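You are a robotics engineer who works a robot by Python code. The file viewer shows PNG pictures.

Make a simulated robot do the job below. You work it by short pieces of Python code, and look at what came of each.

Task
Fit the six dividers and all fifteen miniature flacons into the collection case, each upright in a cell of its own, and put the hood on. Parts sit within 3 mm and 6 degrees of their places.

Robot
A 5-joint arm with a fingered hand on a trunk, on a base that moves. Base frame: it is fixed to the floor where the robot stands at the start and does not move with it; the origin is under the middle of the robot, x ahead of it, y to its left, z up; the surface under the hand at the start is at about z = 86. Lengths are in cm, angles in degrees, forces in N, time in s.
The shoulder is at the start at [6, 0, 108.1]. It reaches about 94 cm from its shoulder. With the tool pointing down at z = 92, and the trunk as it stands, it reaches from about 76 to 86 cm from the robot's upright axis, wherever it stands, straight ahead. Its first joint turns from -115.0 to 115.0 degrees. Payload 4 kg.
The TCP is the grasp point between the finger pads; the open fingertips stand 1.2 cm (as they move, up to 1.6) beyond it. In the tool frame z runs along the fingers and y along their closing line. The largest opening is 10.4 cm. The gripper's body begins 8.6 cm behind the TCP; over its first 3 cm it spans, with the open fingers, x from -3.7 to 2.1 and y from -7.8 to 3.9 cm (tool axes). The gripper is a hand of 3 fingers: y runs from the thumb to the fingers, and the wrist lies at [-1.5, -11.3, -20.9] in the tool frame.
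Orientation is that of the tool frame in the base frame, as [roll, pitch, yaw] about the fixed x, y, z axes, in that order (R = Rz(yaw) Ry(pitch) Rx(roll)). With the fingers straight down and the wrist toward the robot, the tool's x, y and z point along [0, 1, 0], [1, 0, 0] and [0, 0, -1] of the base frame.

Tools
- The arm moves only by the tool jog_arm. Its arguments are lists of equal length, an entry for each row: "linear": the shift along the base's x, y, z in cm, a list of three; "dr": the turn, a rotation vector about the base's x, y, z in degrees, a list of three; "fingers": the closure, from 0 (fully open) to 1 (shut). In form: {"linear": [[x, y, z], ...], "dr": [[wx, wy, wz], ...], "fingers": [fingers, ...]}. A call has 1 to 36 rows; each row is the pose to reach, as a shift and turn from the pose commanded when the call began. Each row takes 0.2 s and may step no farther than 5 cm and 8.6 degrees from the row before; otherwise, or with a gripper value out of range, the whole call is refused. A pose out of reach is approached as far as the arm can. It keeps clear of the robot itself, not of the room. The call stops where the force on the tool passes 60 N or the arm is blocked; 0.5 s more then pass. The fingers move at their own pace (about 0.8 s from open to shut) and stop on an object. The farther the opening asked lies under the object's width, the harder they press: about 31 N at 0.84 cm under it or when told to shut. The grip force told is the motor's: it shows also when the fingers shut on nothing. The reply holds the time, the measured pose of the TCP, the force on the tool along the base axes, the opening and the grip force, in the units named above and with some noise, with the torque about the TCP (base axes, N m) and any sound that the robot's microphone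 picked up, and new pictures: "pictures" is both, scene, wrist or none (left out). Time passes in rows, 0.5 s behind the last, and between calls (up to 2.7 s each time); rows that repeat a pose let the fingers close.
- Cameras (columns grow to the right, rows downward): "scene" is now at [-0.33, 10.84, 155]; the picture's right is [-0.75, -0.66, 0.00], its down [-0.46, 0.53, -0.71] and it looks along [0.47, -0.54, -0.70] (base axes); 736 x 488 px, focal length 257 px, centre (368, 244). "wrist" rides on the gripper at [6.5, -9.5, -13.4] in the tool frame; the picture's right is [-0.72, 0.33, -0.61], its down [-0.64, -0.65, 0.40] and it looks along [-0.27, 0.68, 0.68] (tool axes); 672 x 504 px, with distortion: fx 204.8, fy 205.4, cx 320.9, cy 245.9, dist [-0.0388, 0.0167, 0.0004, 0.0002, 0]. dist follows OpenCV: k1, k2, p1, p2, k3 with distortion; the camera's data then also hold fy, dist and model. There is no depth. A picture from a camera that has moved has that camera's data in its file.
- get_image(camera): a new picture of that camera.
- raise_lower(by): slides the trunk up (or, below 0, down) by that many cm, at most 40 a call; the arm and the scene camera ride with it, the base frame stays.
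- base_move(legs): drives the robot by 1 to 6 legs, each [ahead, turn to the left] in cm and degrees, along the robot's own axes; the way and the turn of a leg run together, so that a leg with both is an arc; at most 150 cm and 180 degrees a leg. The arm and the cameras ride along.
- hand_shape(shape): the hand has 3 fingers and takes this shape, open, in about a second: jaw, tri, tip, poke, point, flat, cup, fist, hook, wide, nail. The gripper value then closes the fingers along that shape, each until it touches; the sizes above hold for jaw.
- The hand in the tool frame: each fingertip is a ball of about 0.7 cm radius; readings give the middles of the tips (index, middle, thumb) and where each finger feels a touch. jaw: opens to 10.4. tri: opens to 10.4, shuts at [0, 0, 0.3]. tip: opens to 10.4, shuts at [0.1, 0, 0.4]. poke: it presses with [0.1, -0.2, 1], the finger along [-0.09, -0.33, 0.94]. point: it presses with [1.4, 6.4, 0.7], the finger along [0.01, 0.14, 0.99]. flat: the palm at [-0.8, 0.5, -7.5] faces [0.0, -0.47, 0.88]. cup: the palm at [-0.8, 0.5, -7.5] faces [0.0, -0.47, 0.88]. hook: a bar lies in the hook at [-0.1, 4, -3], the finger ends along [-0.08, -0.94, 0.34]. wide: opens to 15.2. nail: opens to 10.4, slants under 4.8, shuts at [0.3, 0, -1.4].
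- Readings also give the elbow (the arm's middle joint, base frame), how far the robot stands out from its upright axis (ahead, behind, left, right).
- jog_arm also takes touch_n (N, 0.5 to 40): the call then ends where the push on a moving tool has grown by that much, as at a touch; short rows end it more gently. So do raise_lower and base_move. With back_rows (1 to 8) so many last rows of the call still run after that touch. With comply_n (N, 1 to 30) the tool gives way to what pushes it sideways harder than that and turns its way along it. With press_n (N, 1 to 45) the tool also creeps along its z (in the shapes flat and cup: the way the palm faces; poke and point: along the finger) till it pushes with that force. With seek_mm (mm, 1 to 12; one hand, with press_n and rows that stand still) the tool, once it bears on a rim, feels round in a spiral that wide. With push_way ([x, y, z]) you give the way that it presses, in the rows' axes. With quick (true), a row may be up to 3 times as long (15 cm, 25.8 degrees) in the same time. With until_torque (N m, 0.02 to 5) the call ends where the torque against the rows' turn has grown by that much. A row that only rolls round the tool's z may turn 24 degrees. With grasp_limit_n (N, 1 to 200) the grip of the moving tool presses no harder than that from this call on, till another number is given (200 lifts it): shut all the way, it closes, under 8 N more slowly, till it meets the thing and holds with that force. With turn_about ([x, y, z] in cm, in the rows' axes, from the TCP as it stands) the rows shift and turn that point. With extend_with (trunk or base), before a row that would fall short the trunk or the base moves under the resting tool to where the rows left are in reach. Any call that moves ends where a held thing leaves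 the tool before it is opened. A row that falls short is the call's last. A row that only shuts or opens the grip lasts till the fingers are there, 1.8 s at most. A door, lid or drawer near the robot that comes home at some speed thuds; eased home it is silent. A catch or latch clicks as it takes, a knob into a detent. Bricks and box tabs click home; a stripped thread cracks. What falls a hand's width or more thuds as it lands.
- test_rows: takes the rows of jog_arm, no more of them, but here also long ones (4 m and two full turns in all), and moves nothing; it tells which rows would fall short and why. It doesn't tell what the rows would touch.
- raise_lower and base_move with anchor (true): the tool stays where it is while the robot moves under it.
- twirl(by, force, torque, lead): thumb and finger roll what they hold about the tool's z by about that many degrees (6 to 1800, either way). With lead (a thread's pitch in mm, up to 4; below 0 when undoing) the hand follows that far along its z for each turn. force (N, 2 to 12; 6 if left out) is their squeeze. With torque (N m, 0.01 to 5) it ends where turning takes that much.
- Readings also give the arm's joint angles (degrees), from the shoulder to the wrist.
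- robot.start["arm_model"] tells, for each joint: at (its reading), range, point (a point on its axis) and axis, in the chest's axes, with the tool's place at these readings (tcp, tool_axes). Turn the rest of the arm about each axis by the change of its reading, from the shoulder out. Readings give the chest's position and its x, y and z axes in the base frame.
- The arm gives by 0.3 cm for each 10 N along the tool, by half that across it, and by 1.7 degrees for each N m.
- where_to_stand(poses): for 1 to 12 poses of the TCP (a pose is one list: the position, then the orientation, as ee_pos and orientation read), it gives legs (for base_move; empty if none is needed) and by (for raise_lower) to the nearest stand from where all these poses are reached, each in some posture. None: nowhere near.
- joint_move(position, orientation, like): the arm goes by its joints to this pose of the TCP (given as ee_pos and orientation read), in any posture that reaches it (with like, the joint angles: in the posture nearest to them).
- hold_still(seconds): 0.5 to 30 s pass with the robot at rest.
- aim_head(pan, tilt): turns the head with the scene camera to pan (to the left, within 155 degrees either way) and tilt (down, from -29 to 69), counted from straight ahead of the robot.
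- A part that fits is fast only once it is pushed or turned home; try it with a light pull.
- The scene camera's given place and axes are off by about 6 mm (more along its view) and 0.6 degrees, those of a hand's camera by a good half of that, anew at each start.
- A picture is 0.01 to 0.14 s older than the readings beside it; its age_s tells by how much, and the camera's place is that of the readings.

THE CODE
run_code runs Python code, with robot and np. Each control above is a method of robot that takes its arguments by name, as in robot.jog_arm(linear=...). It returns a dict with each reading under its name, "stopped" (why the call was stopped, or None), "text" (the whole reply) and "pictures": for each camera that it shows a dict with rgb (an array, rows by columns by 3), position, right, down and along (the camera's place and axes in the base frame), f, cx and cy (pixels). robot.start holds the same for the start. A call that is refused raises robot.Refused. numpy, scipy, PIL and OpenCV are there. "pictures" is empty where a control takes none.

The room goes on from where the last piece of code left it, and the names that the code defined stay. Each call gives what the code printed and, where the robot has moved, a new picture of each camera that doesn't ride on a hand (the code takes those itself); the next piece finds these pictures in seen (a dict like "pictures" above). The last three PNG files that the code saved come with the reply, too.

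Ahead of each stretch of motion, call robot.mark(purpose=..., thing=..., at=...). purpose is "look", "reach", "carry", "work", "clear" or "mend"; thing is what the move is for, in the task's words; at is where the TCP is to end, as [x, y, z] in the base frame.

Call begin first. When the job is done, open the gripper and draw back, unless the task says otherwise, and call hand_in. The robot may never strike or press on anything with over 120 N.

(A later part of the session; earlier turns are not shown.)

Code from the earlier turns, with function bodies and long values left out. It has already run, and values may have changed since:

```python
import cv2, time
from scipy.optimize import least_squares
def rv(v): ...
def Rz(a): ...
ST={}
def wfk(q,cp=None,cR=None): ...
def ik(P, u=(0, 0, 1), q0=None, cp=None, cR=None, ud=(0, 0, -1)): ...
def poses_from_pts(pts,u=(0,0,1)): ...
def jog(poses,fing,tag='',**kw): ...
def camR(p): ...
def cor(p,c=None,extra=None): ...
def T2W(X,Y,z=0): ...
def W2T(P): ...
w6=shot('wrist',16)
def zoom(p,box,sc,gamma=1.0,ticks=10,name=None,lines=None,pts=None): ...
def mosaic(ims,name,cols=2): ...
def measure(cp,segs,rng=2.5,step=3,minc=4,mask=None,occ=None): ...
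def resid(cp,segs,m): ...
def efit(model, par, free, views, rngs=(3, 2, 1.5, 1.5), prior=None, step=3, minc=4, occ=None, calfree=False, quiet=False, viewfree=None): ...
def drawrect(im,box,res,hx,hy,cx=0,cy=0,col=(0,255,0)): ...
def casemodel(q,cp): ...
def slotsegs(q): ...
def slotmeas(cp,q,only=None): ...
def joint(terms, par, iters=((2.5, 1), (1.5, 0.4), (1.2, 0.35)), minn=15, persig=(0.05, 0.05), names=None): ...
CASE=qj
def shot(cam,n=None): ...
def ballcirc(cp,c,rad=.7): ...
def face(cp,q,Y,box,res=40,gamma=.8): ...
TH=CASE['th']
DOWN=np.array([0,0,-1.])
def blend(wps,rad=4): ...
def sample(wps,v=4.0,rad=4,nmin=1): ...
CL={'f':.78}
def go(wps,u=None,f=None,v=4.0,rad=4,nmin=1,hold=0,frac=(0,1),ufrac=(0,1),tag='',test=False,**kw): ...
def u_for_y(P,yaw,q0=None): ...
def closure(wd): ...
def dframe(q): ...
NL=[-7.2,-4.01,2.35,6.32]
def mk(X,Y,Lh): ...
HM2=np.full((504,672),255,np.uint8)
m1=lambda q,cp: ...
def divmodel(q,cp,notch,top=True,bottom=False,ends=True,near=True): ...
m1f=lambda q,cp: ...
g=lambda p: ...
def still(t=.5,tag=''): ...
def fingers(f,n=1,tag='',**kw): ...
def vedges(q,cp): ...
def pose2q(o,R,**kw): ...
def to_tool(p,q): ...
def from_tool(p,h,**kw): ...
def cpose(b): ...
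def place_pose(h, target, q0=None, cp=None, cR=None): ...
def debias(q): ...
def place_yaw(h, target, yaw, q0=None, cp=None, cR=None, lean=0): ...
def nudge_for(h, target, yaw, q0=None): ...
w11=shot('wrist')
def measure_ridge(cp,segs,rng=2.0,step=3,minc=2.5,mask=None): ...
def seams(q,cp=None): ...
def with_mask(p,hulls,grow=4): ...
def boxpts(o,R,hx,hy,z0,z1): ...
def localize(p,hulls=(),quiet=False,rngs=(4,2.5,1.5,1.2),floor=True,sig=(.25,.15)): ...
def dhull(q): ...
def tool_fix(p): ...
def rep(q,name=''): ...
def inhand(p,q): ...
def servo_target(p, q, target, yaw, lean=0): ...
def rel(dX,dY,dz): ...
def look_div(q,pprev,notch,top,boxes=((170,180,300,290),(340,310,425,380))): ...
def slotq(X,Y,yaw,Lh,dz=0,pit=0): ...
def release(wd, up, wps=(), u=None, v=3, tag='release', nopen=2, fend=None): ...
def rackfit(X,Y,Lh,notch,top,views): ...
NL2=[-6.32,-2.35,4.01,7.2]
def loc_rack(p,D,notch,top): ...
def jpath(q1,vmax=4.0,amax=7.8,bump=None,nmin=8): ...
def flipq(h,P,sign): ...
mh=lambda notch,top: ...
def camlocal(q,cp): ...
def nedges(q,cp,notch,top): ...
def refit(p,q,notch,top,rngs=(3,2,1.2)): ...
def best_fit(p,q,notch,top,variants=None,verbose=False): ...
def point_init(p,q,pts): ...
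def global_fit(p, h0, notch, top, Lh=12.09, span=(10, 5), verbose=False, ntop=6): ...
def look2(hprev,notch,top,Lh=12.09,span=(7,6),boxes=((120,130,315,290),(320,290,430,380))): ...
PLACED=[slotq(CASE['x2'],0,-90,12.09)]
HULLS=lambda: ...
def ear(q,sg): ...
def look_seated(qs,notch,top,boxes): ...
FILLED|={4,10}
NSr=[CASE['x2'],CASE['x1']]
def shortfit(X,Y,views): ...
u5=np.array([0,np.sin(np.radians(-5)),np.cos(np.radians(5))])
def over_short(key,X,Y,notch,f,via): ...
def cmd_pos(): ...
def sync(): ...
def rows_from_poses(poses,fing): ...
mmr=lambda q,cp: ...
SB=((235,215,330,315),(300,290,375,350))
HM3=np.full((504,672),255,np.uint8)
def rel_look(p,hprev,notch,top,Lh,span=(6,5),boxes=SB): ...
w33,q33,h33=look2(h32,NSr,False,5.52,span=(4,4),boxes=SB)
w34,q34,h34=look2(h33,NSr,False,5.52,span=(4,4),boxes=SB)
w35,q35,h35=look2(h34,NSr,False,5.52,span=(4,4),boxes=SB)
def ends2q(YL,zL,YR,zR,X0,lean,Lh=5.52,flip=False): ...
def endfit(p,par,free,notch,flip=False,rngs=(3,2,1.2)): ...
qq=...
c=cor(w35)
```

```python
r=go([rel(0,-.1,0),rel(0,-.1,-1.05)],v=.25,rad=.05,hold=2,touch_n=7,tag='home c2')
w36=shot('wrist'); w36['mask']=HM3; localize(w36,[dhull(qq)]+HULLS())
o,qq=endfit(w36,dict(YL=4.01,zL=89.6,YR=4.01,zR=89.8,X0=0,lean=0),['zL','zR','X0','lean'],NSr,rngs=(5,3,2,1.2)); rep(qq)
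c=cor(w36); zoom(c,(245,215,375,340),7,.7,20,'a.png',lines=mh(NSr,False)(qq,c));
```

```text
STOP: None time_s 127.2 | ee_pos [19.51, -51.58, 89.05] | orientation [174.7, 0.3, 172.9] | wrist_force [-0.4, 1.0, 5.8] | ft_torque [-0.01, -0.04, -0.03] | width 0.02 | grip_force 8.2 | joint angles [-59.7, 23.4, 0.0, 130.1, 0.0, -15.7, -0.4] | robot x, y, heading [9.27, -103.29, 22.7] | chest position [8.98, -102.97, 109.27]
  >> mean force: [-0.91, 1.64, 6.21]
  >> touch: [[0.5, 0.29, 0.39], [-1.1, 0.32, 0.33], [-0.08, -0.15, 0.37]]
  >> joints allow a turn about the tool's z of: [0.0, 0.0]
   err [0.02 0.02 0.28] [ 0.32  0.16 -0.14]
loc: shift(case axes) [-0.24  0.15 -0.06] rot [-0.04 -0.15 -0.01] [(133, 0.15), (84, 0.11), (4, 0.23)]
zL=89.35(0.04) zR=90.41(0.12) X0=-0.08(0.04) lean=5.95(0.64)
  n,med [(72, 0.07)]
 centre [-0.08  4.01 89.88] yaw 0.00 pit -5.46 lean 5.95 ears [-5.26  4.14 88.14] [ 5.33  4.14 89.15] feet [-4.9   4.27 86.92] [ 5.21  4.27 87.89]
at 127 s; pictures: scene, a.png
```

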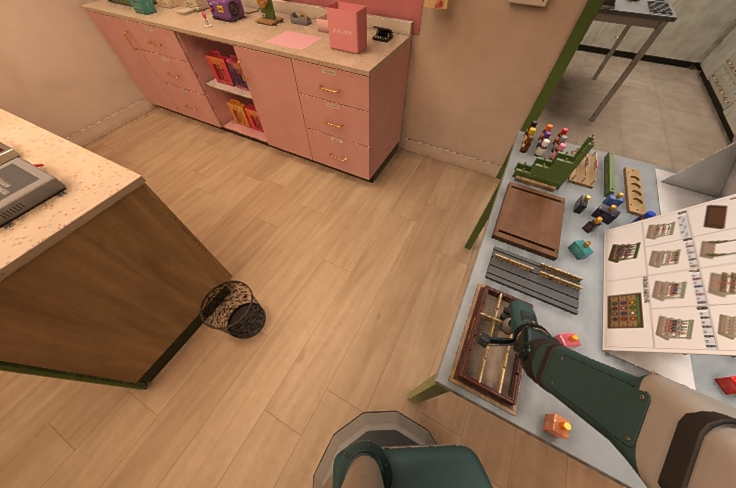

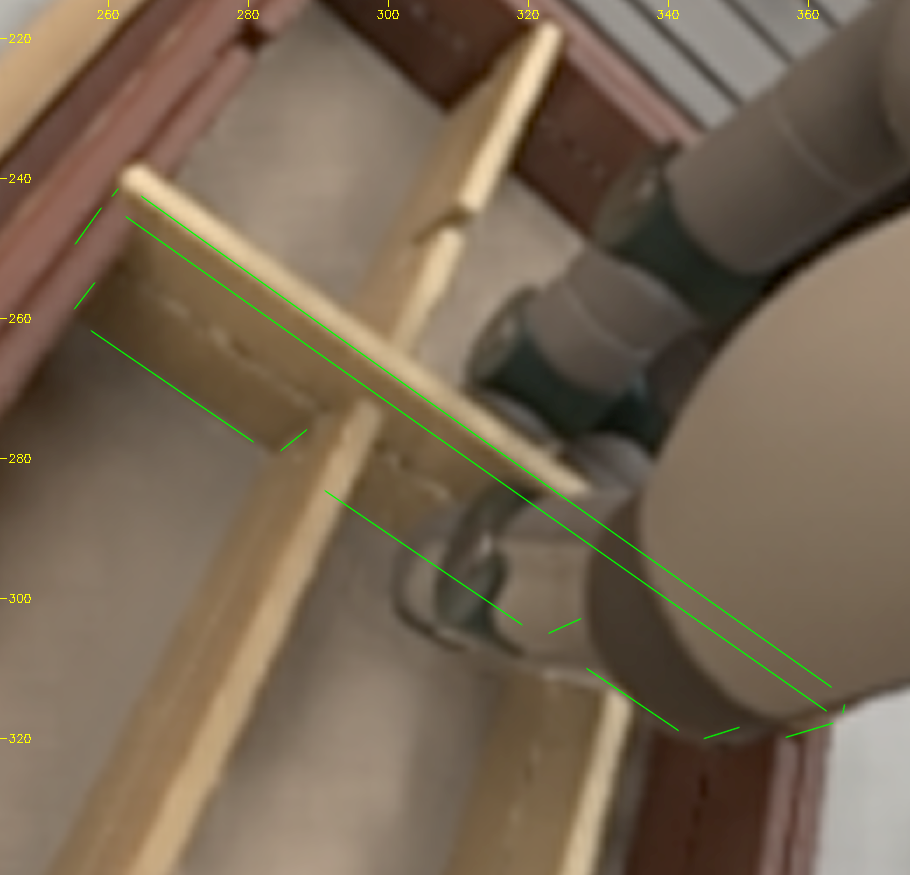

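```python
for zR in (90.6,90.8,91.0):
    o,qq=endfit(w36,dict(YL=4.01,zL=89.8,YR=4.01,zR=zR,X0=-.1,lean=0),['zL','YR','X0','lean'],NSr,rngs=(1.5,1.2)); rep(qq)
o,qq=endfit(w36,dict(YL=4.01,zL=89.8,YR=4.01,zR=90.8,X0=-.1,lean=0),['zL','YR','X0','lean'],NSr,rngs=(1.5,1.2))
c=cor(w36); s36=shot('scene'); 
mosaic([zoom(c,(245,215,375,340),5.4,.7,20,lines=mh(NSr,False)(qq,c)+[s+((255,0,255),) for s in slotsegs(CASE)]),zoom(c,(320,295,380,350),11.6,.6,20)],'a.png')
```

```text
zL=89.77(0.03) YR=4.20(0.09) X0=-0.08(0.03) lean=-1.37(0.65)
  n,med [(96, 0.05)]
 centre [-0.08  4.11 90.19] yaw 1.01 pit -4.30 lean -1.37 ears [-5.29  3.99 88.54] [ 5.32  4.17 89.34] feet [-4.96  3.96 87.31] [ 5.17  4.14 88.07]
zL=89.77(0.03) YR=4.02(0.08) X0=-0.11(0.03) lean=-1.09(0.64)
  n,med [(97, 0.05)]
 centre [-0.11  4.01 90.29] yaw 0.04 pit -5.32 lean -1.09 ears [-5.29  3.99 88.55] [ 5.31  3.99 89.53] feet [-4.93  3.96 87.33] [ 5.18  3.97 88.27]
zL=89.77(0.03) YR=3.86(0.09) X0=-0.13(0.03) lean=-0.89(0.64)
  n,med [(96, 0.04)]
 centre [-0.13  3.93 90.38] yaw -0.80 pit -6.38 lean -0.89 ears [-5.27  3.99 88.55] [ 5.3   3.84 89.73] feet [-4.9   3.96 87.33] [ 5.2   3.82 88.46]
zL=89.77(0.03) YR=4.02(0.08) X0=-0.11(0.03) lean=-1.09(0.64)
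  n,med [(97, 0.05)]
at 127 s; pictures: a.png
```

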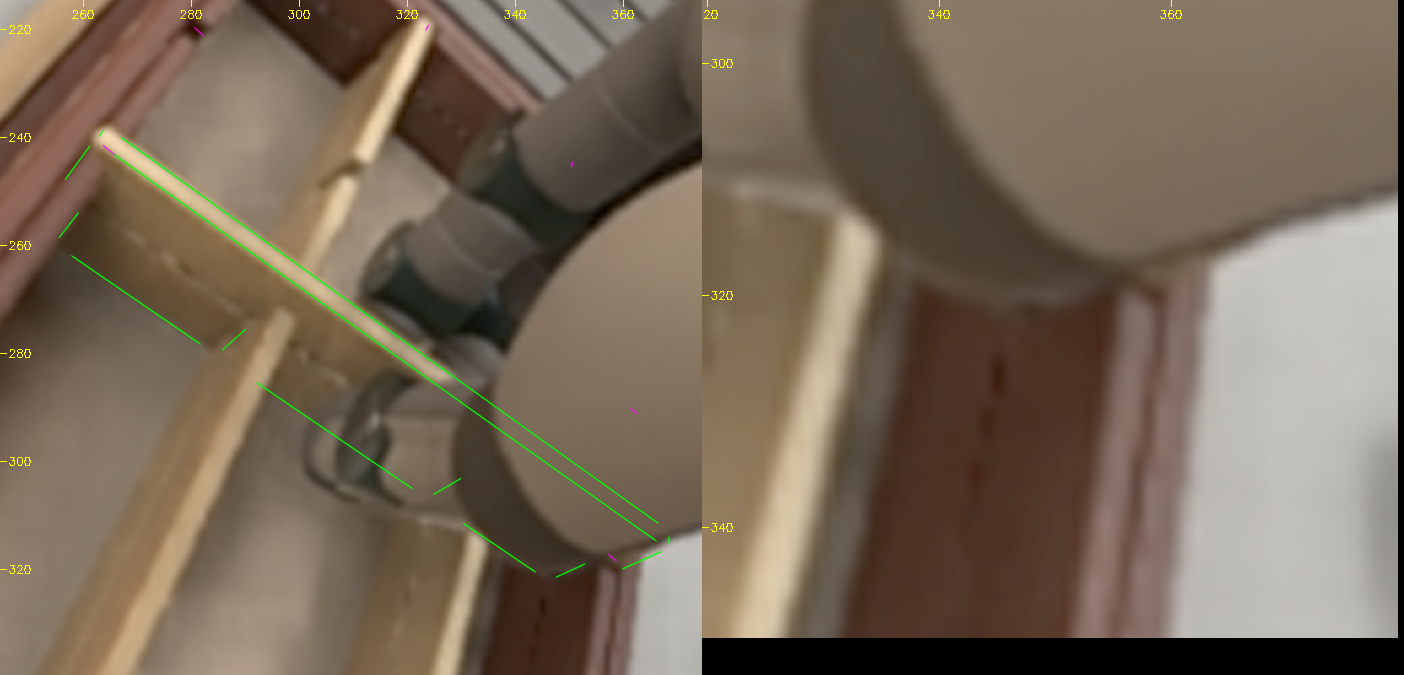

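```python
robot.mark(purpose='mend',thing='first short divider',at=rel(-.1,0,.9).tolist())
r=go([rel(0,0.05,.5),rel(-.12,.05,.9)],v=.3,rad=.2,hold=2,touch_n=12,tag='lift c')
w37=shot('wrist'); w37['mask']=HM3; localize(w37,[dhull(qq)]+HULLS())
best=None
for zL,zR in [(90.6,91.6),(90.8,91.3),(91,91),(90.5,91.2)]:
    o,q_=endfit(w37,dict(YL=4.01,zL=zL,YR=4.01,zR=zR,X0=-.15,lean=0),['zL','zR','X0','lean'],NSr,rngs=(2,1.5,1.2))
    sc=np.sum(np.exp(-.5*(efit.last['res'][0]/.3)**2))
    if best is None or sc>best[0]: best=(sc,q_)
qq=best[1]; rep(qq)
c=cor(w37); zoom(c,(245,215,375,340),7,.7,20,'a.png',lines=mh(NSr,False)(qq,c)+[s+((255,0,255),) for s in slotsegs(CASE)]);
```

```text
STOP: None time_s 129.3 | ee_pos [19.53, -51.53, 89.92] | orientation [175.0, 0.1, 172.9] | wrist_force [1.9, -0.8, 0.2] | ft_torque [0.01, 0.01, -0.04] | width 0.02 | grip_force 7.9 | joint angles [-59.8, 22.0, 0.0, 129.9, 0.0, -13.9, -0.3] | robot x, y, heading [9.27, -103.29, 22.7] | chest position [8.99, -102.95, 109.26]
  >> mean force: [-0.02, -0.11, 0.27]
  >> touch: [[0.54, 0.23, 0.38], [-1.14, 0.15, 0.38], [-0.11, -0.28, 0.38]]
  >> joints allow a turn about the tool's z of: [0.0, 0.0]
   err [ 0.13 -0.01 -0.03] [-0.27  0.24 -0.02]
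loc: shift(case axes) [ 0.18  0.19 -0.54] rot [ 0.03  0.13 -0.12] [(138, 0.57), (67, 0.18), (1, 0.02)]
zL=90.71(0.04) zR=91.65(0.11) X0=-0.14(0.03) lean=-6.65(0.64)
  n,med [(73, 0.08)]
zL=90.74(0.04) zR=91.64(0.13) X0=-0.14(0.03) lean=0.82(1.19)
  n,med [(53, 0.09)]
zL=90.70(0.04) zR=91.71(0.13) X0=-0.34(0.03) lean=1.08(1.27)
  n,med [(58, 0.11)]
zL=90.34(0.03) zR=91.31(0.09) X0=-0.13(0.03) lean=-0.09(0.57)
  n,med [(101, 0.05)]
 centre [-0.13  4.01 90.83] yaw -0.00 pit -5.01 lean -0.09 ears [-5.32  4.01 89.12] [ 5.28  4.01 90.04] feet [-4.97  4.01 87.89] [ 5.15  4.01 88.78]
at 129 s; pictures: scene, a.png
```

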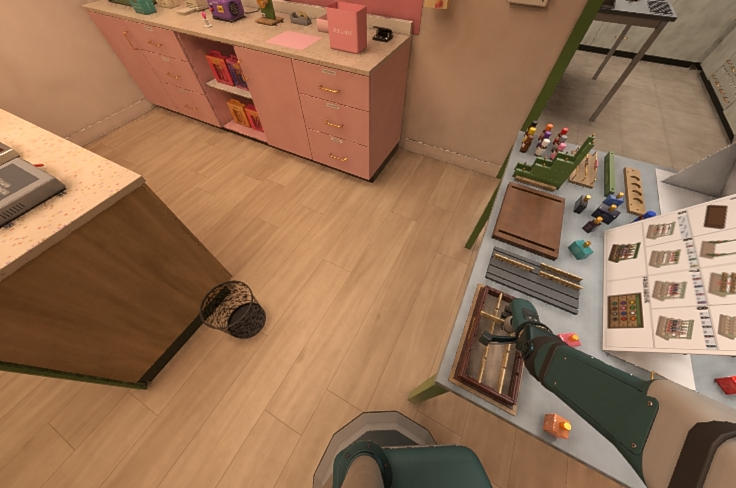

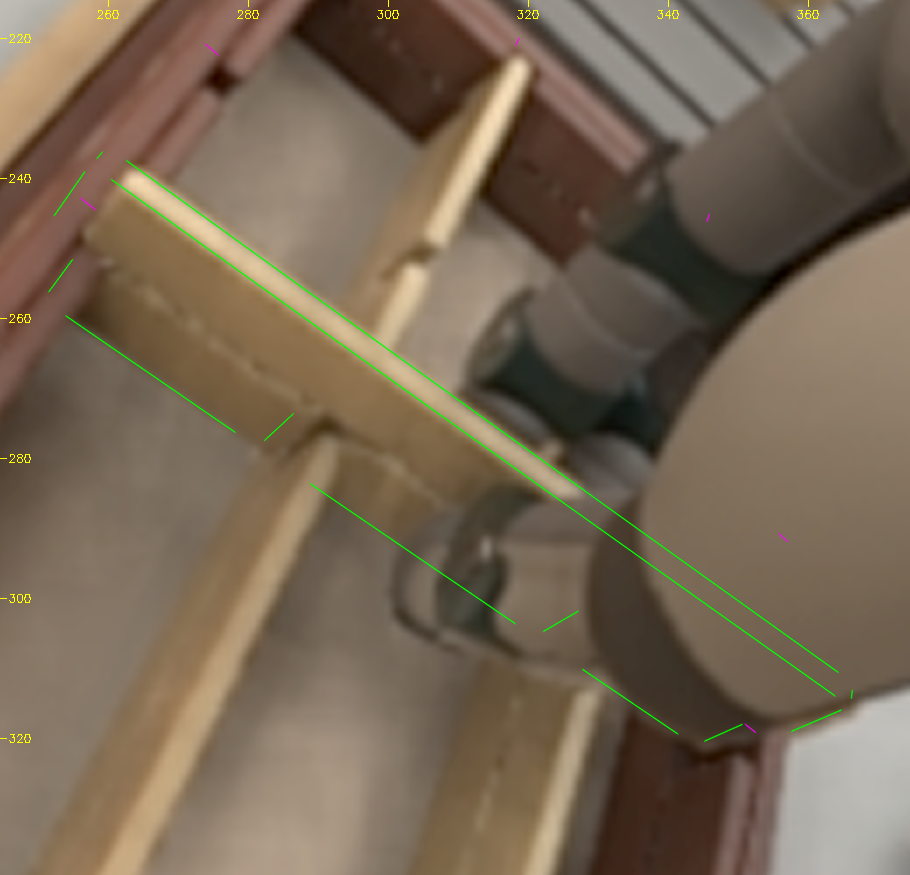

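```python
def placed_segs(cp):
    S=[]
    for q,nt in zip(PLACED,PNOTCH): S+=[s for s in divmodel(q,cp,nt,len(nt)==4,ends=False)]
    return S
PNOTCH=[NL,NL2]
LAST={'e':np.zeros(3)}
def localize(p,hulls=(),quiet=False,floor=True,sig=(.25,.15),own=()):
    # hulls: things to mask; placed dividers are used as features and hide the case's edges
    ph=with_mask(p,list(hulls)); pm=with_mask(ph,[dhull(q) for q in PLACED],1); R=camR(p)
    terms=[(lambda cp:[s for s in casemodel(CASE,cp) if floor or s[0][2]>88],lambda cp,S,rg:measure(cp,S,rg,4,mask=pm['mask']),.35),
           (lambda cp:seams(CASE),lambda cp,S,rg:measure_ridge(cp,S,rg,4,mask=pm['mask']),.5),
           (lambda cp:slotsegs(CASE),lambda cp,S,rg:slotmeas(cp,CASE,[i for i in range(12) if i not in FILLED]),1.),
           (placed_segs,lambda cp,S,rg:measure(cp,S,rg,5,mask=ph['mask']),.2)]
    def run(e,rngs):
        for rg in rngs:
            cp=cor(pm,None,e); SS=[t[0](cp) for t in terms]; ms=[t[1](cp,S,rg) if len(S) else None for t,S in zip(terms,SS)]
            def f(e,split=False):
                c=cor(pm,None,e); G=[resid(c,S,m) if m is not None and len(m['i']) else np.zeros(0) for S,m in zip(SS,ms)]
                if split: return G
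                sc=.3*rg
                return np.r_[np.concatenate([t[2]*np.sign(g)*np.sqrt(np.log1p((g/sc)**2))*sc for t,g in zip(terms,G)]),e/np.repeat(sig,3)*.25]
            e=least_squares(f,e,max_nfev=8).x
        G=f(e,True)
        return sum(w*np.exp(-.5*(g/.35)**2).sum() for w,g in zip((1,1,4,1),G))-2*np.sum((e[:3]/.3)**2),e,G,SS,ms
    starts=[np.zeros(3),LAST['e']]+[Rz(TH)@np.array(d) for d in [(.25,0,0),(-.25,0,0),(0,.25,0),(0,-.25,0)]]
    sc,e,G,SS,ms=max((run(np.r_[R.T@d,0,0,0],(2.2,1.5,1.2)) for d in starts),key=lambda t:t[0])
    p['extra']=e; LAST['e']=R@e[:3]; localize.last=(terms,SS,ms)
    if not quiet: print('loc: shift',Rz(-TH)@R@e[:3],'rot',Rz(-TH)@R@e[3:],'score %.0f'%sc,[(len(g),round(float(np.median(np.abs(g))),2) if len(g) else 0) for g in G])
    return e
HULLS=lambda:[]
def short_look(p,inits,notch,flip=False,Y=None,free=('zL','zR','X0','lean'),box=(245,215,375,340)):
    q0=ends2q(**inits[0],flip=flip); localize(p,[dhull(q0)]); best=None
    for par in inits:
        import io,contextlib
        with contextlib.redirect_stdout(io.StringIO()): o,q_=endfit(p,par,list(free),notch,flip,rngs=(2,1.5,1.2))
        sc=np.sum(np.exp(-.5*(efit.last['res'][0]/.3)**2))
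        if best is None or sc>best[0]: best=(sc,q_)
    rep(best[1],'score %.0f'%best[0]); c=cor(p)
    zoom(c,box,6,.7,20,'a.png',lines=mh(notch,False)(best[1],c)+[s+((255,0,255),) for s in slotsegs(CASE)]); return best[1]
I=lambda Y,zs,X0=-.1:[dict(YL=Y,zL=a,YR=Y,zR=b,X0=X0,lean=0) for a,b in zs]
qq=short_look(w37,I(4.01,[(90.65,91.6),(90.8,91.4),(90.5,91.5)]),NSr)
```

```text
loc: shift [-0.32  0.06 -0.07] rot [-0.06 -0.07 -0.11] score 214 [(150, 0.16), (85, 0.09), (4, 0.19), (148, 0.88)]
score 88 centre [-0.23  4.01 91.15] yaw 0.00 pit -5.07 lean -0.70 ears [-5.42  3.99 89.43] [ 5.18  3.99 90.37] feet [-5.07  3.98 88.21] [ 5.05  3.98 89.11]
at 129 s; pictures: a.png
```

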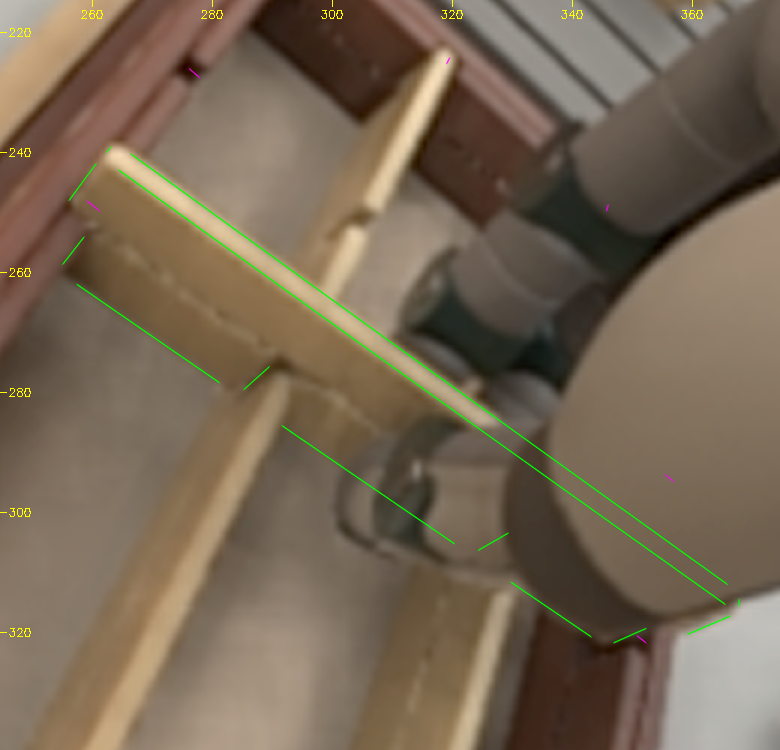

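```python
def moves(steps,f=None,hold=1,tag='',**kw):
    # steps: list of (dX,dY,dz,tilt about case Y), each one row, relative to the measured pose
    R0=ST['R']; pts=[rel(*s[:3]) for s in steps]; us=[(rv(Rz(TH)@[0,s[3],0])@R0).T@DOWN for s in steps]
    po=poses_from_pts(pts,np.array(us)); po+=[po[-1]]*hold
    r=jog(po,CL['f'] if f is None else f,tag,**kw); print('   err',Rz(-TH)@(ST['p']-pts[-1])); return r
robot.mark(purpose='work',thing='first short divider',at=rel(0,0,-1.6).tolist())
st=[(0,0,-.2,0),(0,0,-.4,.3),(.02,0,-.5,1.5),(.04,0,-.6,2.8),(.06,0,-.72,4),(.07,0,-.95,4),(.07,0,-1.2,4),(.07,0,-1.45,4),(.07,0,-1.7,4)]
r=moves(st,hold=2,touch_n=6,tag='level+home c')
w38=shot('wrist'); w38['mask']=HM3
qq=short_look(w38,I(4.01,[(89.6,89.6),(89.8,90.0),(90,90.4),(90.1,90.8),(89.8,90.8),(90.4,90.8)],0),NSr)
```

```text
STOP: stopped in row 8: the force on the tool changed by as much as was asked; the commanded pose now lies on the row's line, as far along as the tool got time_s 131.5 | ee_pos [19.61, -51.46, 89.03] | orientation [175.1, -3.9, 168.0] | wrist_force [-1.8, -0.2, 1.5] | ft_torque [-0.01, -0.03, 0.04] | width 0.02 | grip_force 8.3 | joint angles [-59.2, 23.4, 0.0, 130.0, 0.0, -15.4, 5.6] | robot x, y, heading [9.27, -103.29, 22.7] | chest position [8.97, -102.96, 109.26]
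  >> touch: [[0.49, 0.06, 0.32], [-1.21, 0.3, 0.38], [-0.1, -0.18, 0.36]]
  >> joints allow a turn about the tool's z of: [0.0, 0.0]
  >> stopped in row 8: the force on the tool changed by as much as was asked; the commanded pose now lies on the row's line, as far along as the tool got
   err [0.   0.08 0.81]
loc: shift [-0.32  0.07 -0.04] rot [-0.12 -0.05 -0.07] score 216 [(147, 0.17), (85, 0.07), (4, 0.13), (130, 0.79)]
score 82 centre [-0.16  4.01 90.32] yaw 0.00 pit -4.26 lean 0.30 ears [-5.37  4.02 88.68] [ 5.24  4.02 89.47] feet [-5.04  4.02 87.45] [ 5.09  4.02 88.21]
at 132 s; pictures: scene, a.png
```

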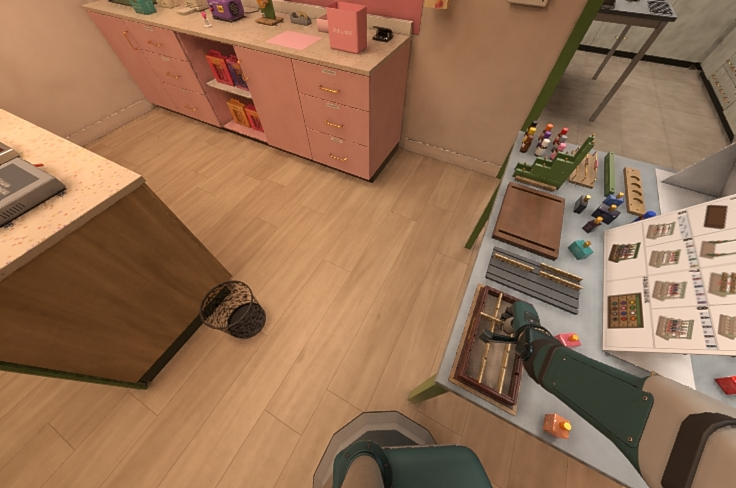

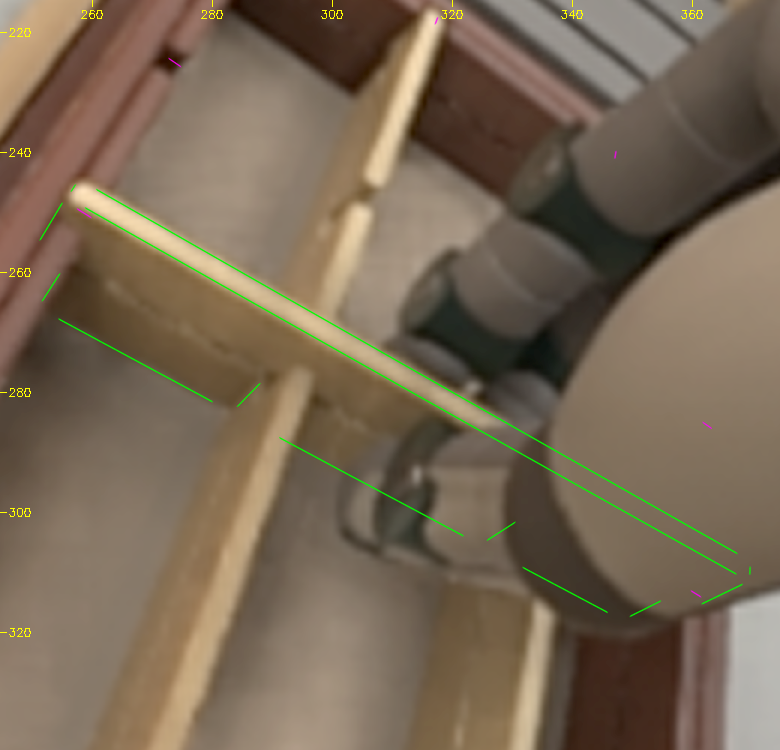

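```python
robot.mark(purpose='mend',thing='first short divider',at=T2W(8.5,6,93).tolist())
def release(wd,up,wps=(),u=None,v=3,tag='release',nopen=3,fend=None,hold=0,rad=3):
    p0,R0=ST['p'],ST['R']; f=closure(wd)
    pts,t=sample([p0,p0+[0,0,up]]+list(wps),v,rad)
    u0=R0.T@DOWN; u=u0 if u is None else np.array(u,float)
    k=np.argmax(pts[:,2]-p0[2]>up*.6); tt=np.clip((t-t[k])/max(1e-6,1-t[k]),0,1)
    po=[(p0,R0)]*nopen+poses_from_pts(pts,u0+tt[:,None]*(u-u0)); po+=[po[-1]]*hold
    ff=[f]*nopen+list(f+((fend if fend is not None else f)-f)*tt); ff+=[ff[-1]]*hold
    r=jog(po,ff,tag); CL['f']=ff[-1]; return r
r=release(1.6,5,[T2W(7,6.5,94)],u5,v=2.5,hold=2,rad=2)
w39=shot('wrist',20)
qq=short_look(w39,I(4.01,[(89.6,89.6),(89.8,90.0),(90,90.4),(90.1,90.8),(89.8,90.8),(90.4,90.8)],0),NSr,box=(170,200,330,350))
zoom(cor(w39),(215,270,300,340),14,.7,10,'b.png');
```

```text
STOP: None time_s 133.8 | ee_pos [26.07, -49.67, 93.96] | orientation [174.9, 0.0, 165.4] | wrist_force [-0.9, 0.0, -0.2] | ft_torque [0.01, 0.0, 0.01] | width 1.53 | grip_force 0.0 | joint angles [-52.5, 19.4, 0.0, 123.8, 0.0, -5.3, 0.0] | robot x, y, heading [9.27, -103.29, 22.7] | chest position [8.98, -102.96, 109.26]
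  >> mean force: [0.4, 0.26, 0.13]
  >> joints allow a turn about the tool's z of: [0.0, 0.0]
loc: shift [-0.08  0.01  0.1 ] rot [-0.03  0.19 -0.19] score 322 [(204, 0.08), (116, 0.1), (3, 0.52), (162, 0.83)]
score 201 centre [-0.08  4.01 90.23] yaw 0.00 pit -3.89 lean -0.15 ears [-5.31  4.01 88.62] [ 5.31  4.01 89.35] feet [-4.98  4.   87.39] [ 5.16  4.   88.08]
at 134 s; pictures: scene, a.png, b.png
```

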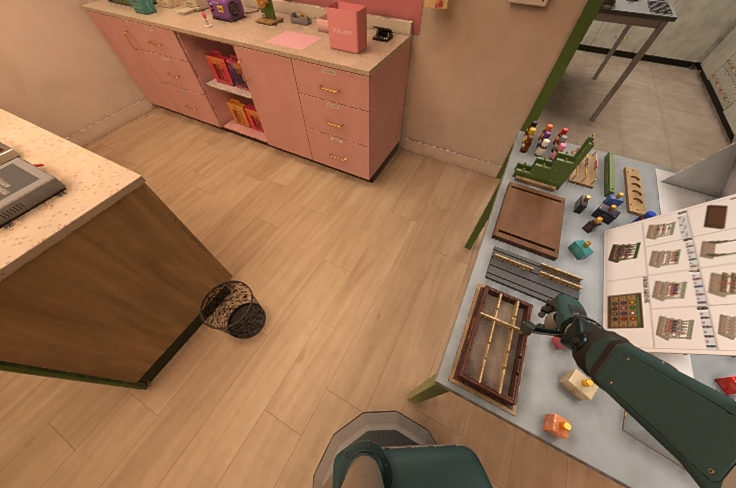

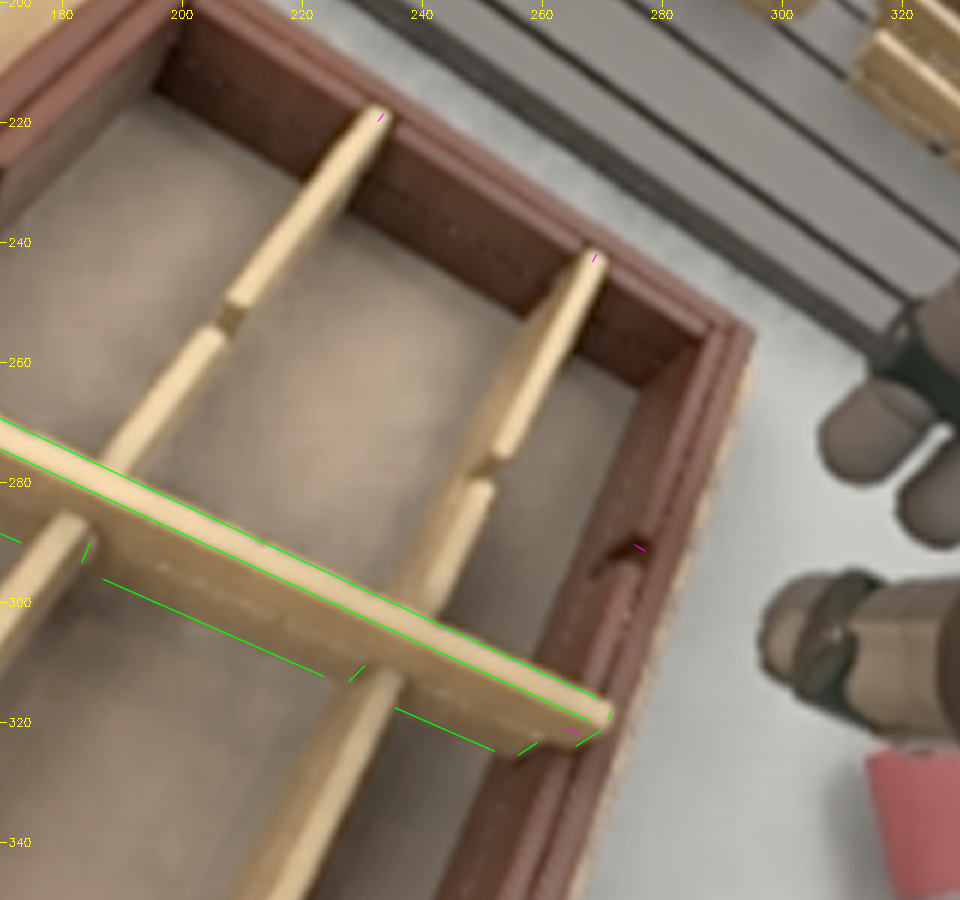

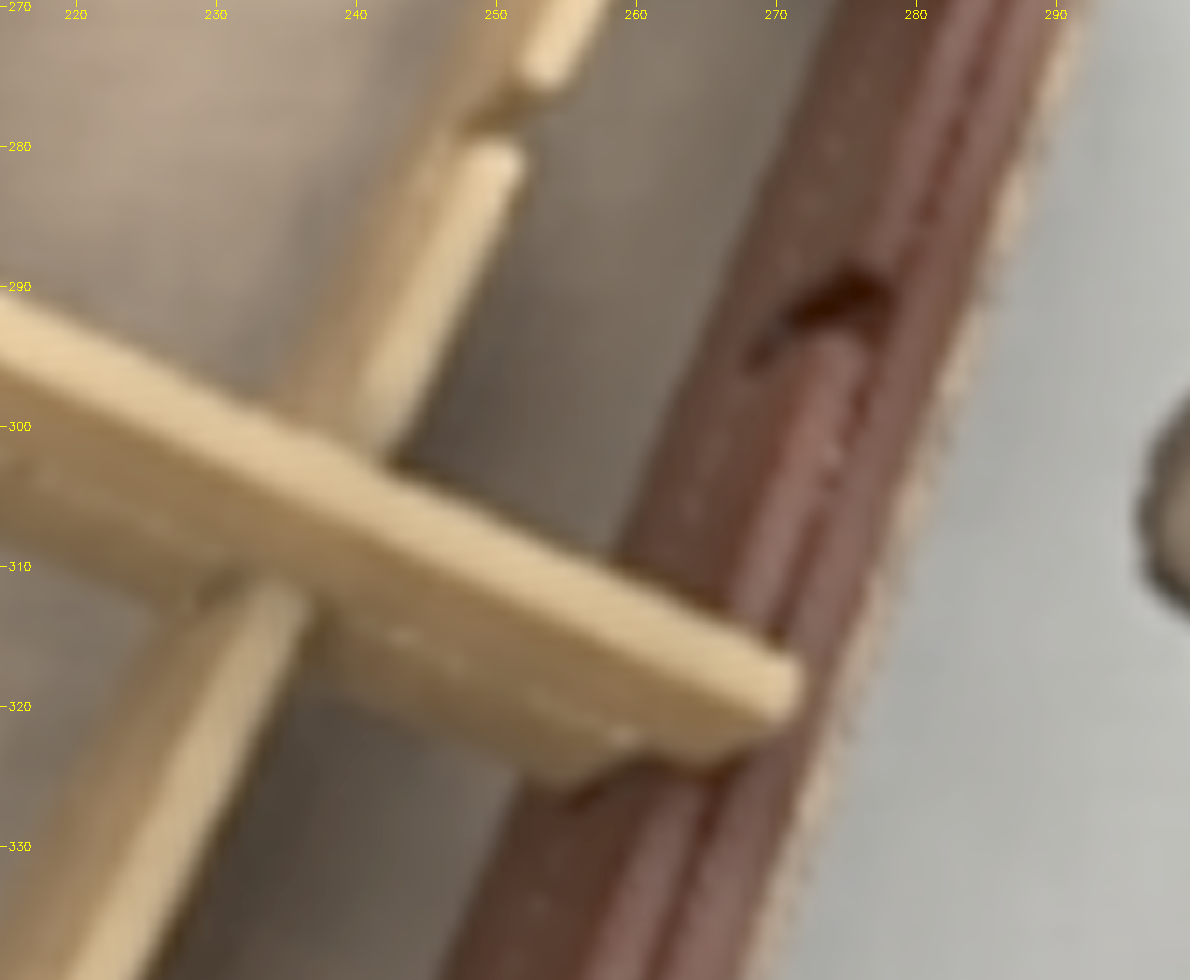

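```python
c=cor(w39); 
zoom(c,(90,200,310,400),6,.7,20,'a.png',lines=placed_segs(c)+[s+((255,0,255),) for s in mh(NSr,False)(qq,c)]);
def faceX(cp,X,box,res=60,gamma=.6):
    q=dict(CASE,th=CASE['th']+90); return face(cp,q,-X,box,res,gamma)
mosaic([faceX(cor(p),X,(-9,12,86.5,91.5),60) for p,X in ((w39,5.16),(w11,5.16),(w6,-5.16))],'b.png',1)
```

```text
at 134 s; pictures: a.png, b.png
```

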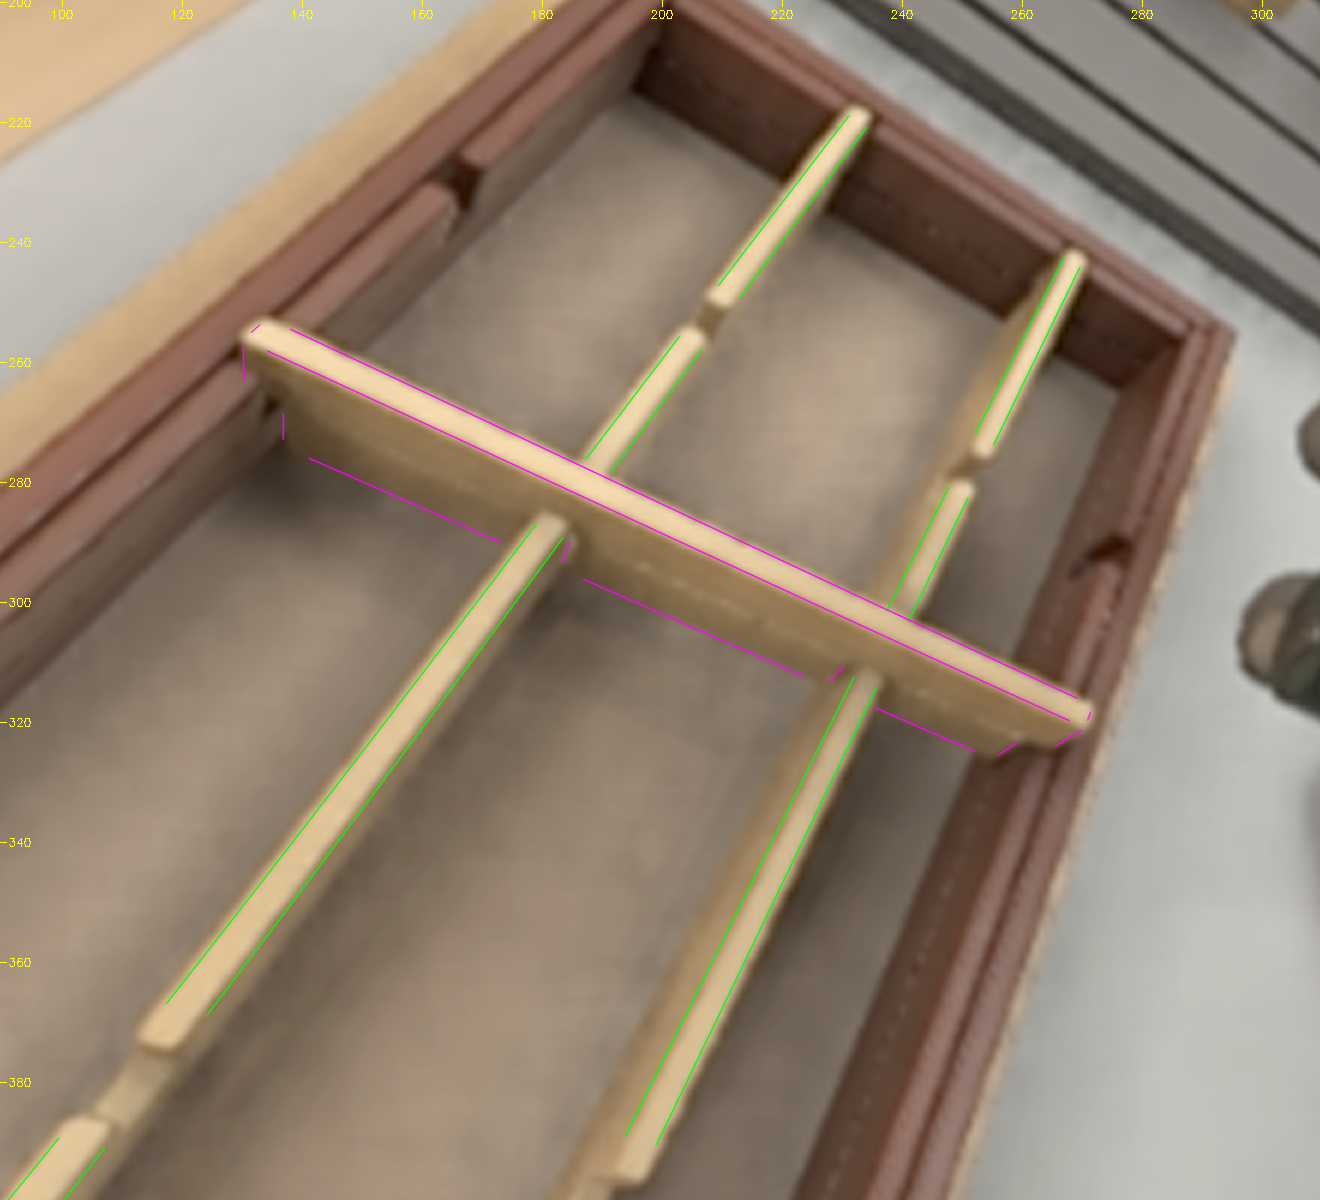

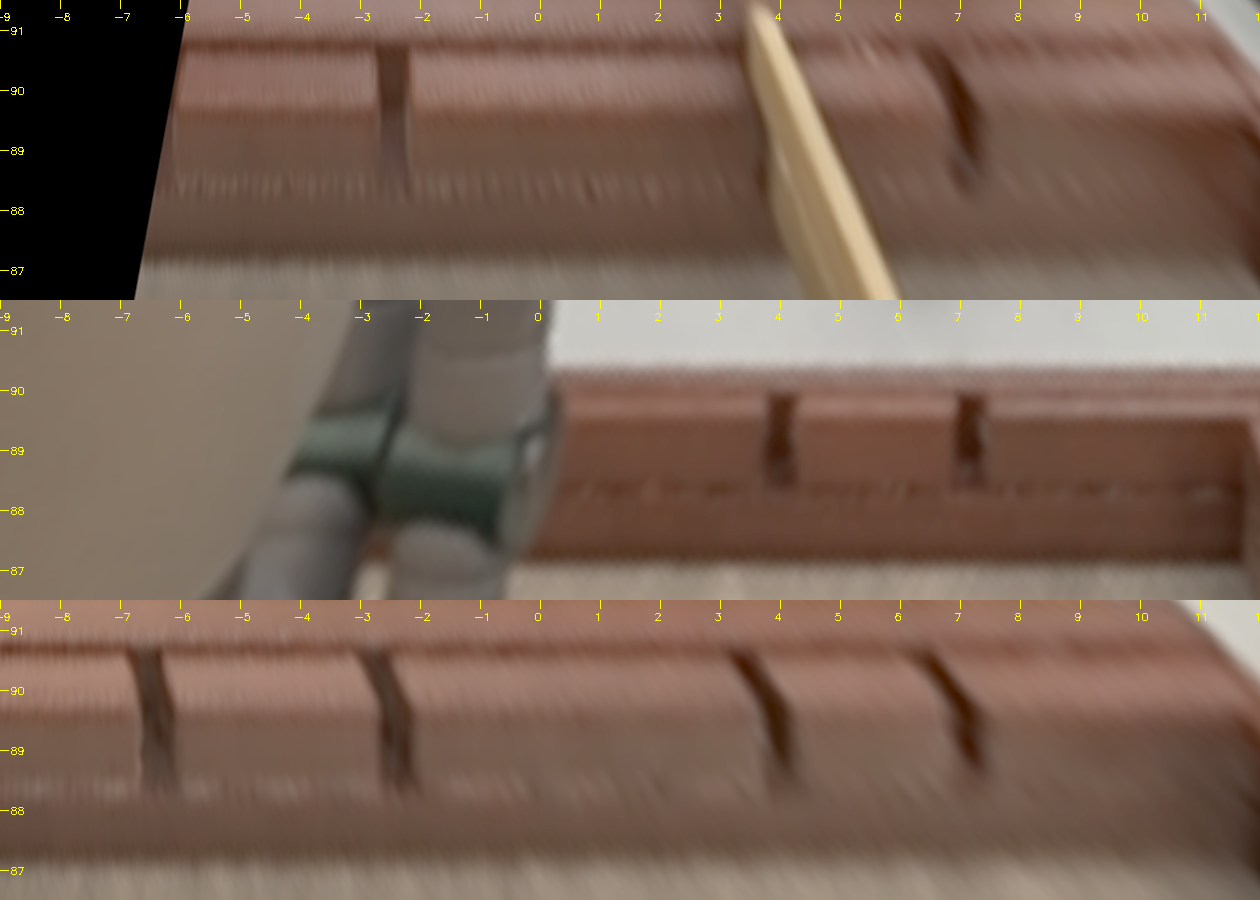

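```python
def press_top(X,Y,ztop,touch=10,tag='press',flip=False):
    # closed fingers; middle fingertip on (X,Y)
    u=np.array([0,.05,1.]); P=T2W(X,Y,ztop); tip=np.array([-1.1,.68,.38])
    q,e=ik(P+[0,0,1.1],u); R=wfk(q)[1]; G=P+[0,0,.7]-R@tip
    return G,u
G,u=press_top(4.5,4.01,90.55); print(W2T(G))
robot.mark(purpose='mend',thing='first short divider',at=(G-[0,0,1]).tolist())
r=go([G+[0,0,1.6],G+[0,0,.5]],u,1.0,v=1.5,rad=1,hold=2,frac=(0,.3),tag='over end'); print(r['fingertips'])
w40=shot('wrist'); w40['mask']=HM3; localize(w40,[dhull(qq)]); tp,tR=tool_fix(w40); print('true tips',W2T(tp+np.array(r['fingertips'])@tR.T))
```

```text
[ 3.34  3.46 91.66]
STOP: None time_s 135.3 | ee_pos [22.21, -52.2, 92.31] | orientation [-177.1, 0.0, 169.5] | wrist_force [-0.1, -0.5, -0.3] | ft_torque [-0.02, -0.02, -0.02] | width 0.02 | grip_force 7.4 | joint angles [-56.4, 19.2, 0.0, 124.4, 0.0, 2.3, -0.2] | robot x, y, heading [9.27, -103.29, 22.7] | chest position [8.98, -102.96, 109.26]
  >> mean force: [0.17, 0.01, -0.16]
  >> joints allow a turn about the tool's z of: [0.0, 0.0]
   err [-0.11  0.17  0.15] [-0.04  0.01  0.46]
[[0.53, 0.33, 0.42], [-1.11, 0.07, 0.3], [-0.07, -0.57, 0.23]]
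loc: shift [-0.22  0.01 -0.01] rot [-0.13 -0.1  -0.06] score 297 [(164, 0.22), (111, 0.14), (5, 0.05), (203, 0.57)]
true tips [[ 2.53  3.92 91.85]
 [ 4.15  3.56 91.99]
 [ 3.07  3.   92.09]]
at 135 s; pictures: scene
```

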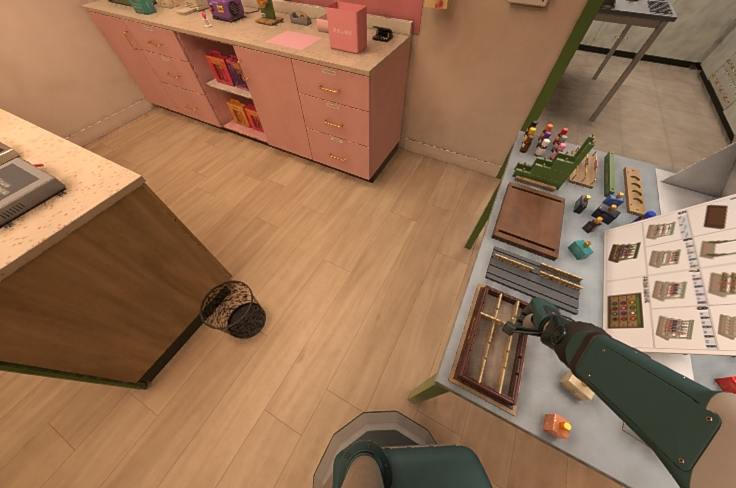

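```python
r=go([rel(1.8,.1,-.1),rel(1.8,.1,-1.8)],v=.5,rad=.4,hold=2,touch_n=10,tag='press end')
w41=shot('wrist'); w41['mask']=HM3
qq=short_look(w41,I(4.01,[(89.6,89.6),(89.8,90.0),(90,90.4),(89.85,90.6)],0),NSr,box=(200,215,360,345))
```

```text
STOP: stopped in row 9: the force on the tool changed by as much as was asked; the commanded pose now lies on the row's line, as far along as the tool got time_s 137.5 | ee_pos [23.95, -52.12, 91.57] | orientation [-177.2, -0.2, 167.0] | wrist_force [-0.1, -0.7, 2.7] | ft_torque [-0.02, 0.03, 0.04] | width 0.02 | grip_force 8.1 | joint angles [-54.3, 20.5, 0.0, 123.9, 0.0, 1.5, 0.3] | robot x, y, heading [9.27, -103.29, 22.7] | chest position [8.97, -102.98, 109.25]
  >> joints allow a turn about the tool's z of: [0.0, 0.0]
  >> stopped in row 9: the force on the tool changed by as much as was asked; the commanded pose now lies on the row's line, as far along as the tool got
   err [-0.06  0.19  1.06] [ 0.14  0.17 -0.11]
loc: shift [-0.16  0.02 -0.12] rot [-0.05  0.12 -0.03] score 358 [(198, 0.09), (115, 0.13), (5, 0.15), (230, 0.64)]
score 191 centre [-0.1   4.01 90.37] yaw -0.00 pit -3.95 lean -0.50 ears [-5.32  4.   88.75] [ 5.3   4.   89.49] feet [-4.99  3.99 87.52] [ 5.14  3.99 88.22]
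at 138 s; pictures: scene, a.png
```

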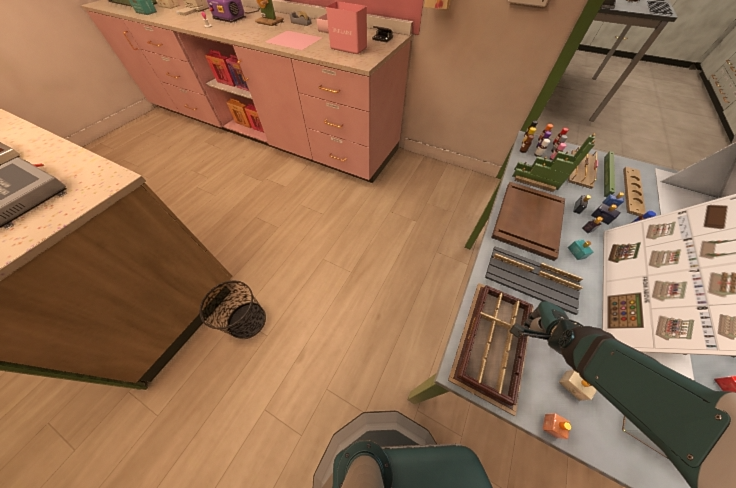

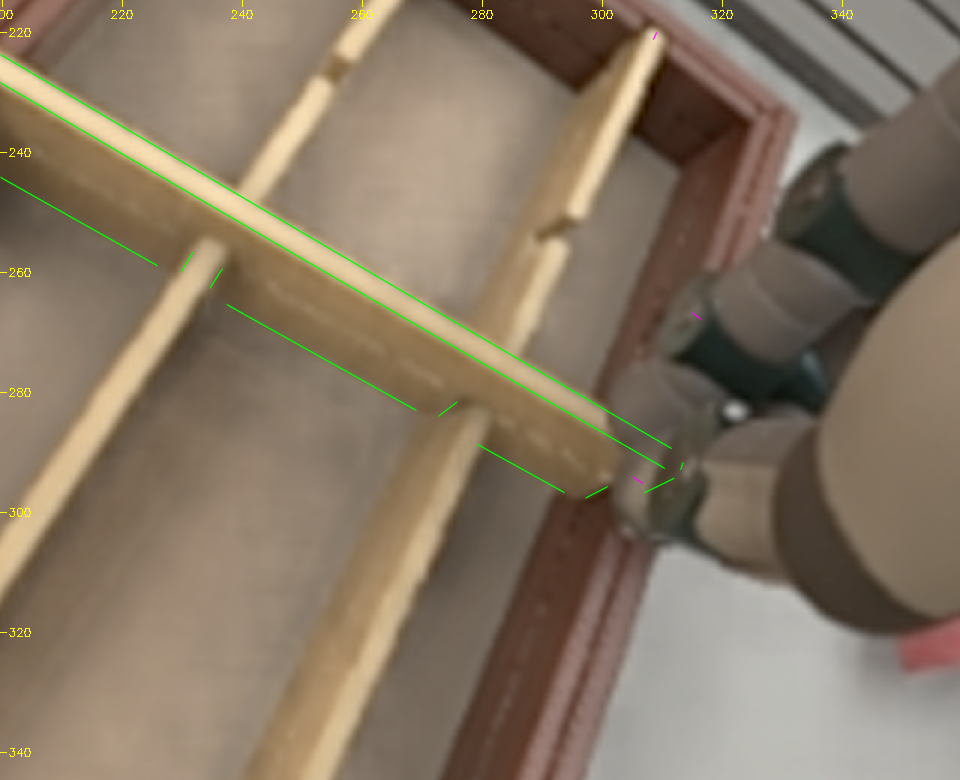

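```python
ref=ends2q(4.01,89.9,4.01,90.65,-.1,0)
def mod(q,cp):
    d=dict(ends2q(**{k:q[k] for k in ('YL','zL','YR','zR','X0','lean','Lh')}),_ref=ref,ear=q['ear'],H=q['H']); return mh(NSr,False)(d,cp)
w39['mask']=HM2
o=efit(mod,dict(YL=4.01,zL=89.9,YR=4.01,zR=90.65,X0=-.1,lean=0,Lh=5.52,ear=.44,H=2.5),['YL','zL','YR','zR','X0','lean','Lh','ear'],[w39,w40,w41],rngs=(2,1.5,1.2),step=1.5,viewfree=(.04,.04))
qq=dict(ends2q(**{k:o[k] for k in ('YL','zL','YR','zR','X0','lean','Lh')}),ear=o['ear']); rep(qq)
ims=[face(cor(p),CASE,3.84,(-7,7,86.5,91.5),90,.7) for p in (w39,w41)]
for im in ims:
    for X in (-5.63,-5.16,5.16,5.63,-1.95,-1.61,2.41,2.75): cv2.line(im,(int((X+7)*90),int((91.5-89.58)*90)),(int((X+7)*90),int((91.5-87.05)*90)),(0,255,0),1)
    for z in (89.58,88.33): cv2.line(im,(0,int((91.5-z)*90)),(1259,int((91.5-z)*90)),(0,255,0),1)
mosaic(ims,'a.png',1)
```

```text
YL=4.01(0.10) zL=89.93(0.21) YR=3.92(0.11) zR=90.87(0.21) X0=-0.14(0.06) lean=-0.10(0.39) Lh=5.49(0.06) ear=0.47(0.05)
  n,med [(233, 0.09), (175, 0.13), (215, 0.08)]
[[ 0.   -0.02  0.    0.01 -0.    0.  ]
 [ 0.01  0.01 -0.   -0.01  0.    0.  ]
 [-0.01  0.02  0.   -0.   -0.   -0.01]]
 centre [-0.14  3.97 90.4 ] yaw -0.43 pit -4.92 lean -0.10 ears [-5.31  4.   88.7 ] [ 5.24  3.92 89.61] feet [-4.97  4.   87.47] [ 5.1   3.92 88.34]
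at 138 s; pictures: a.png
```

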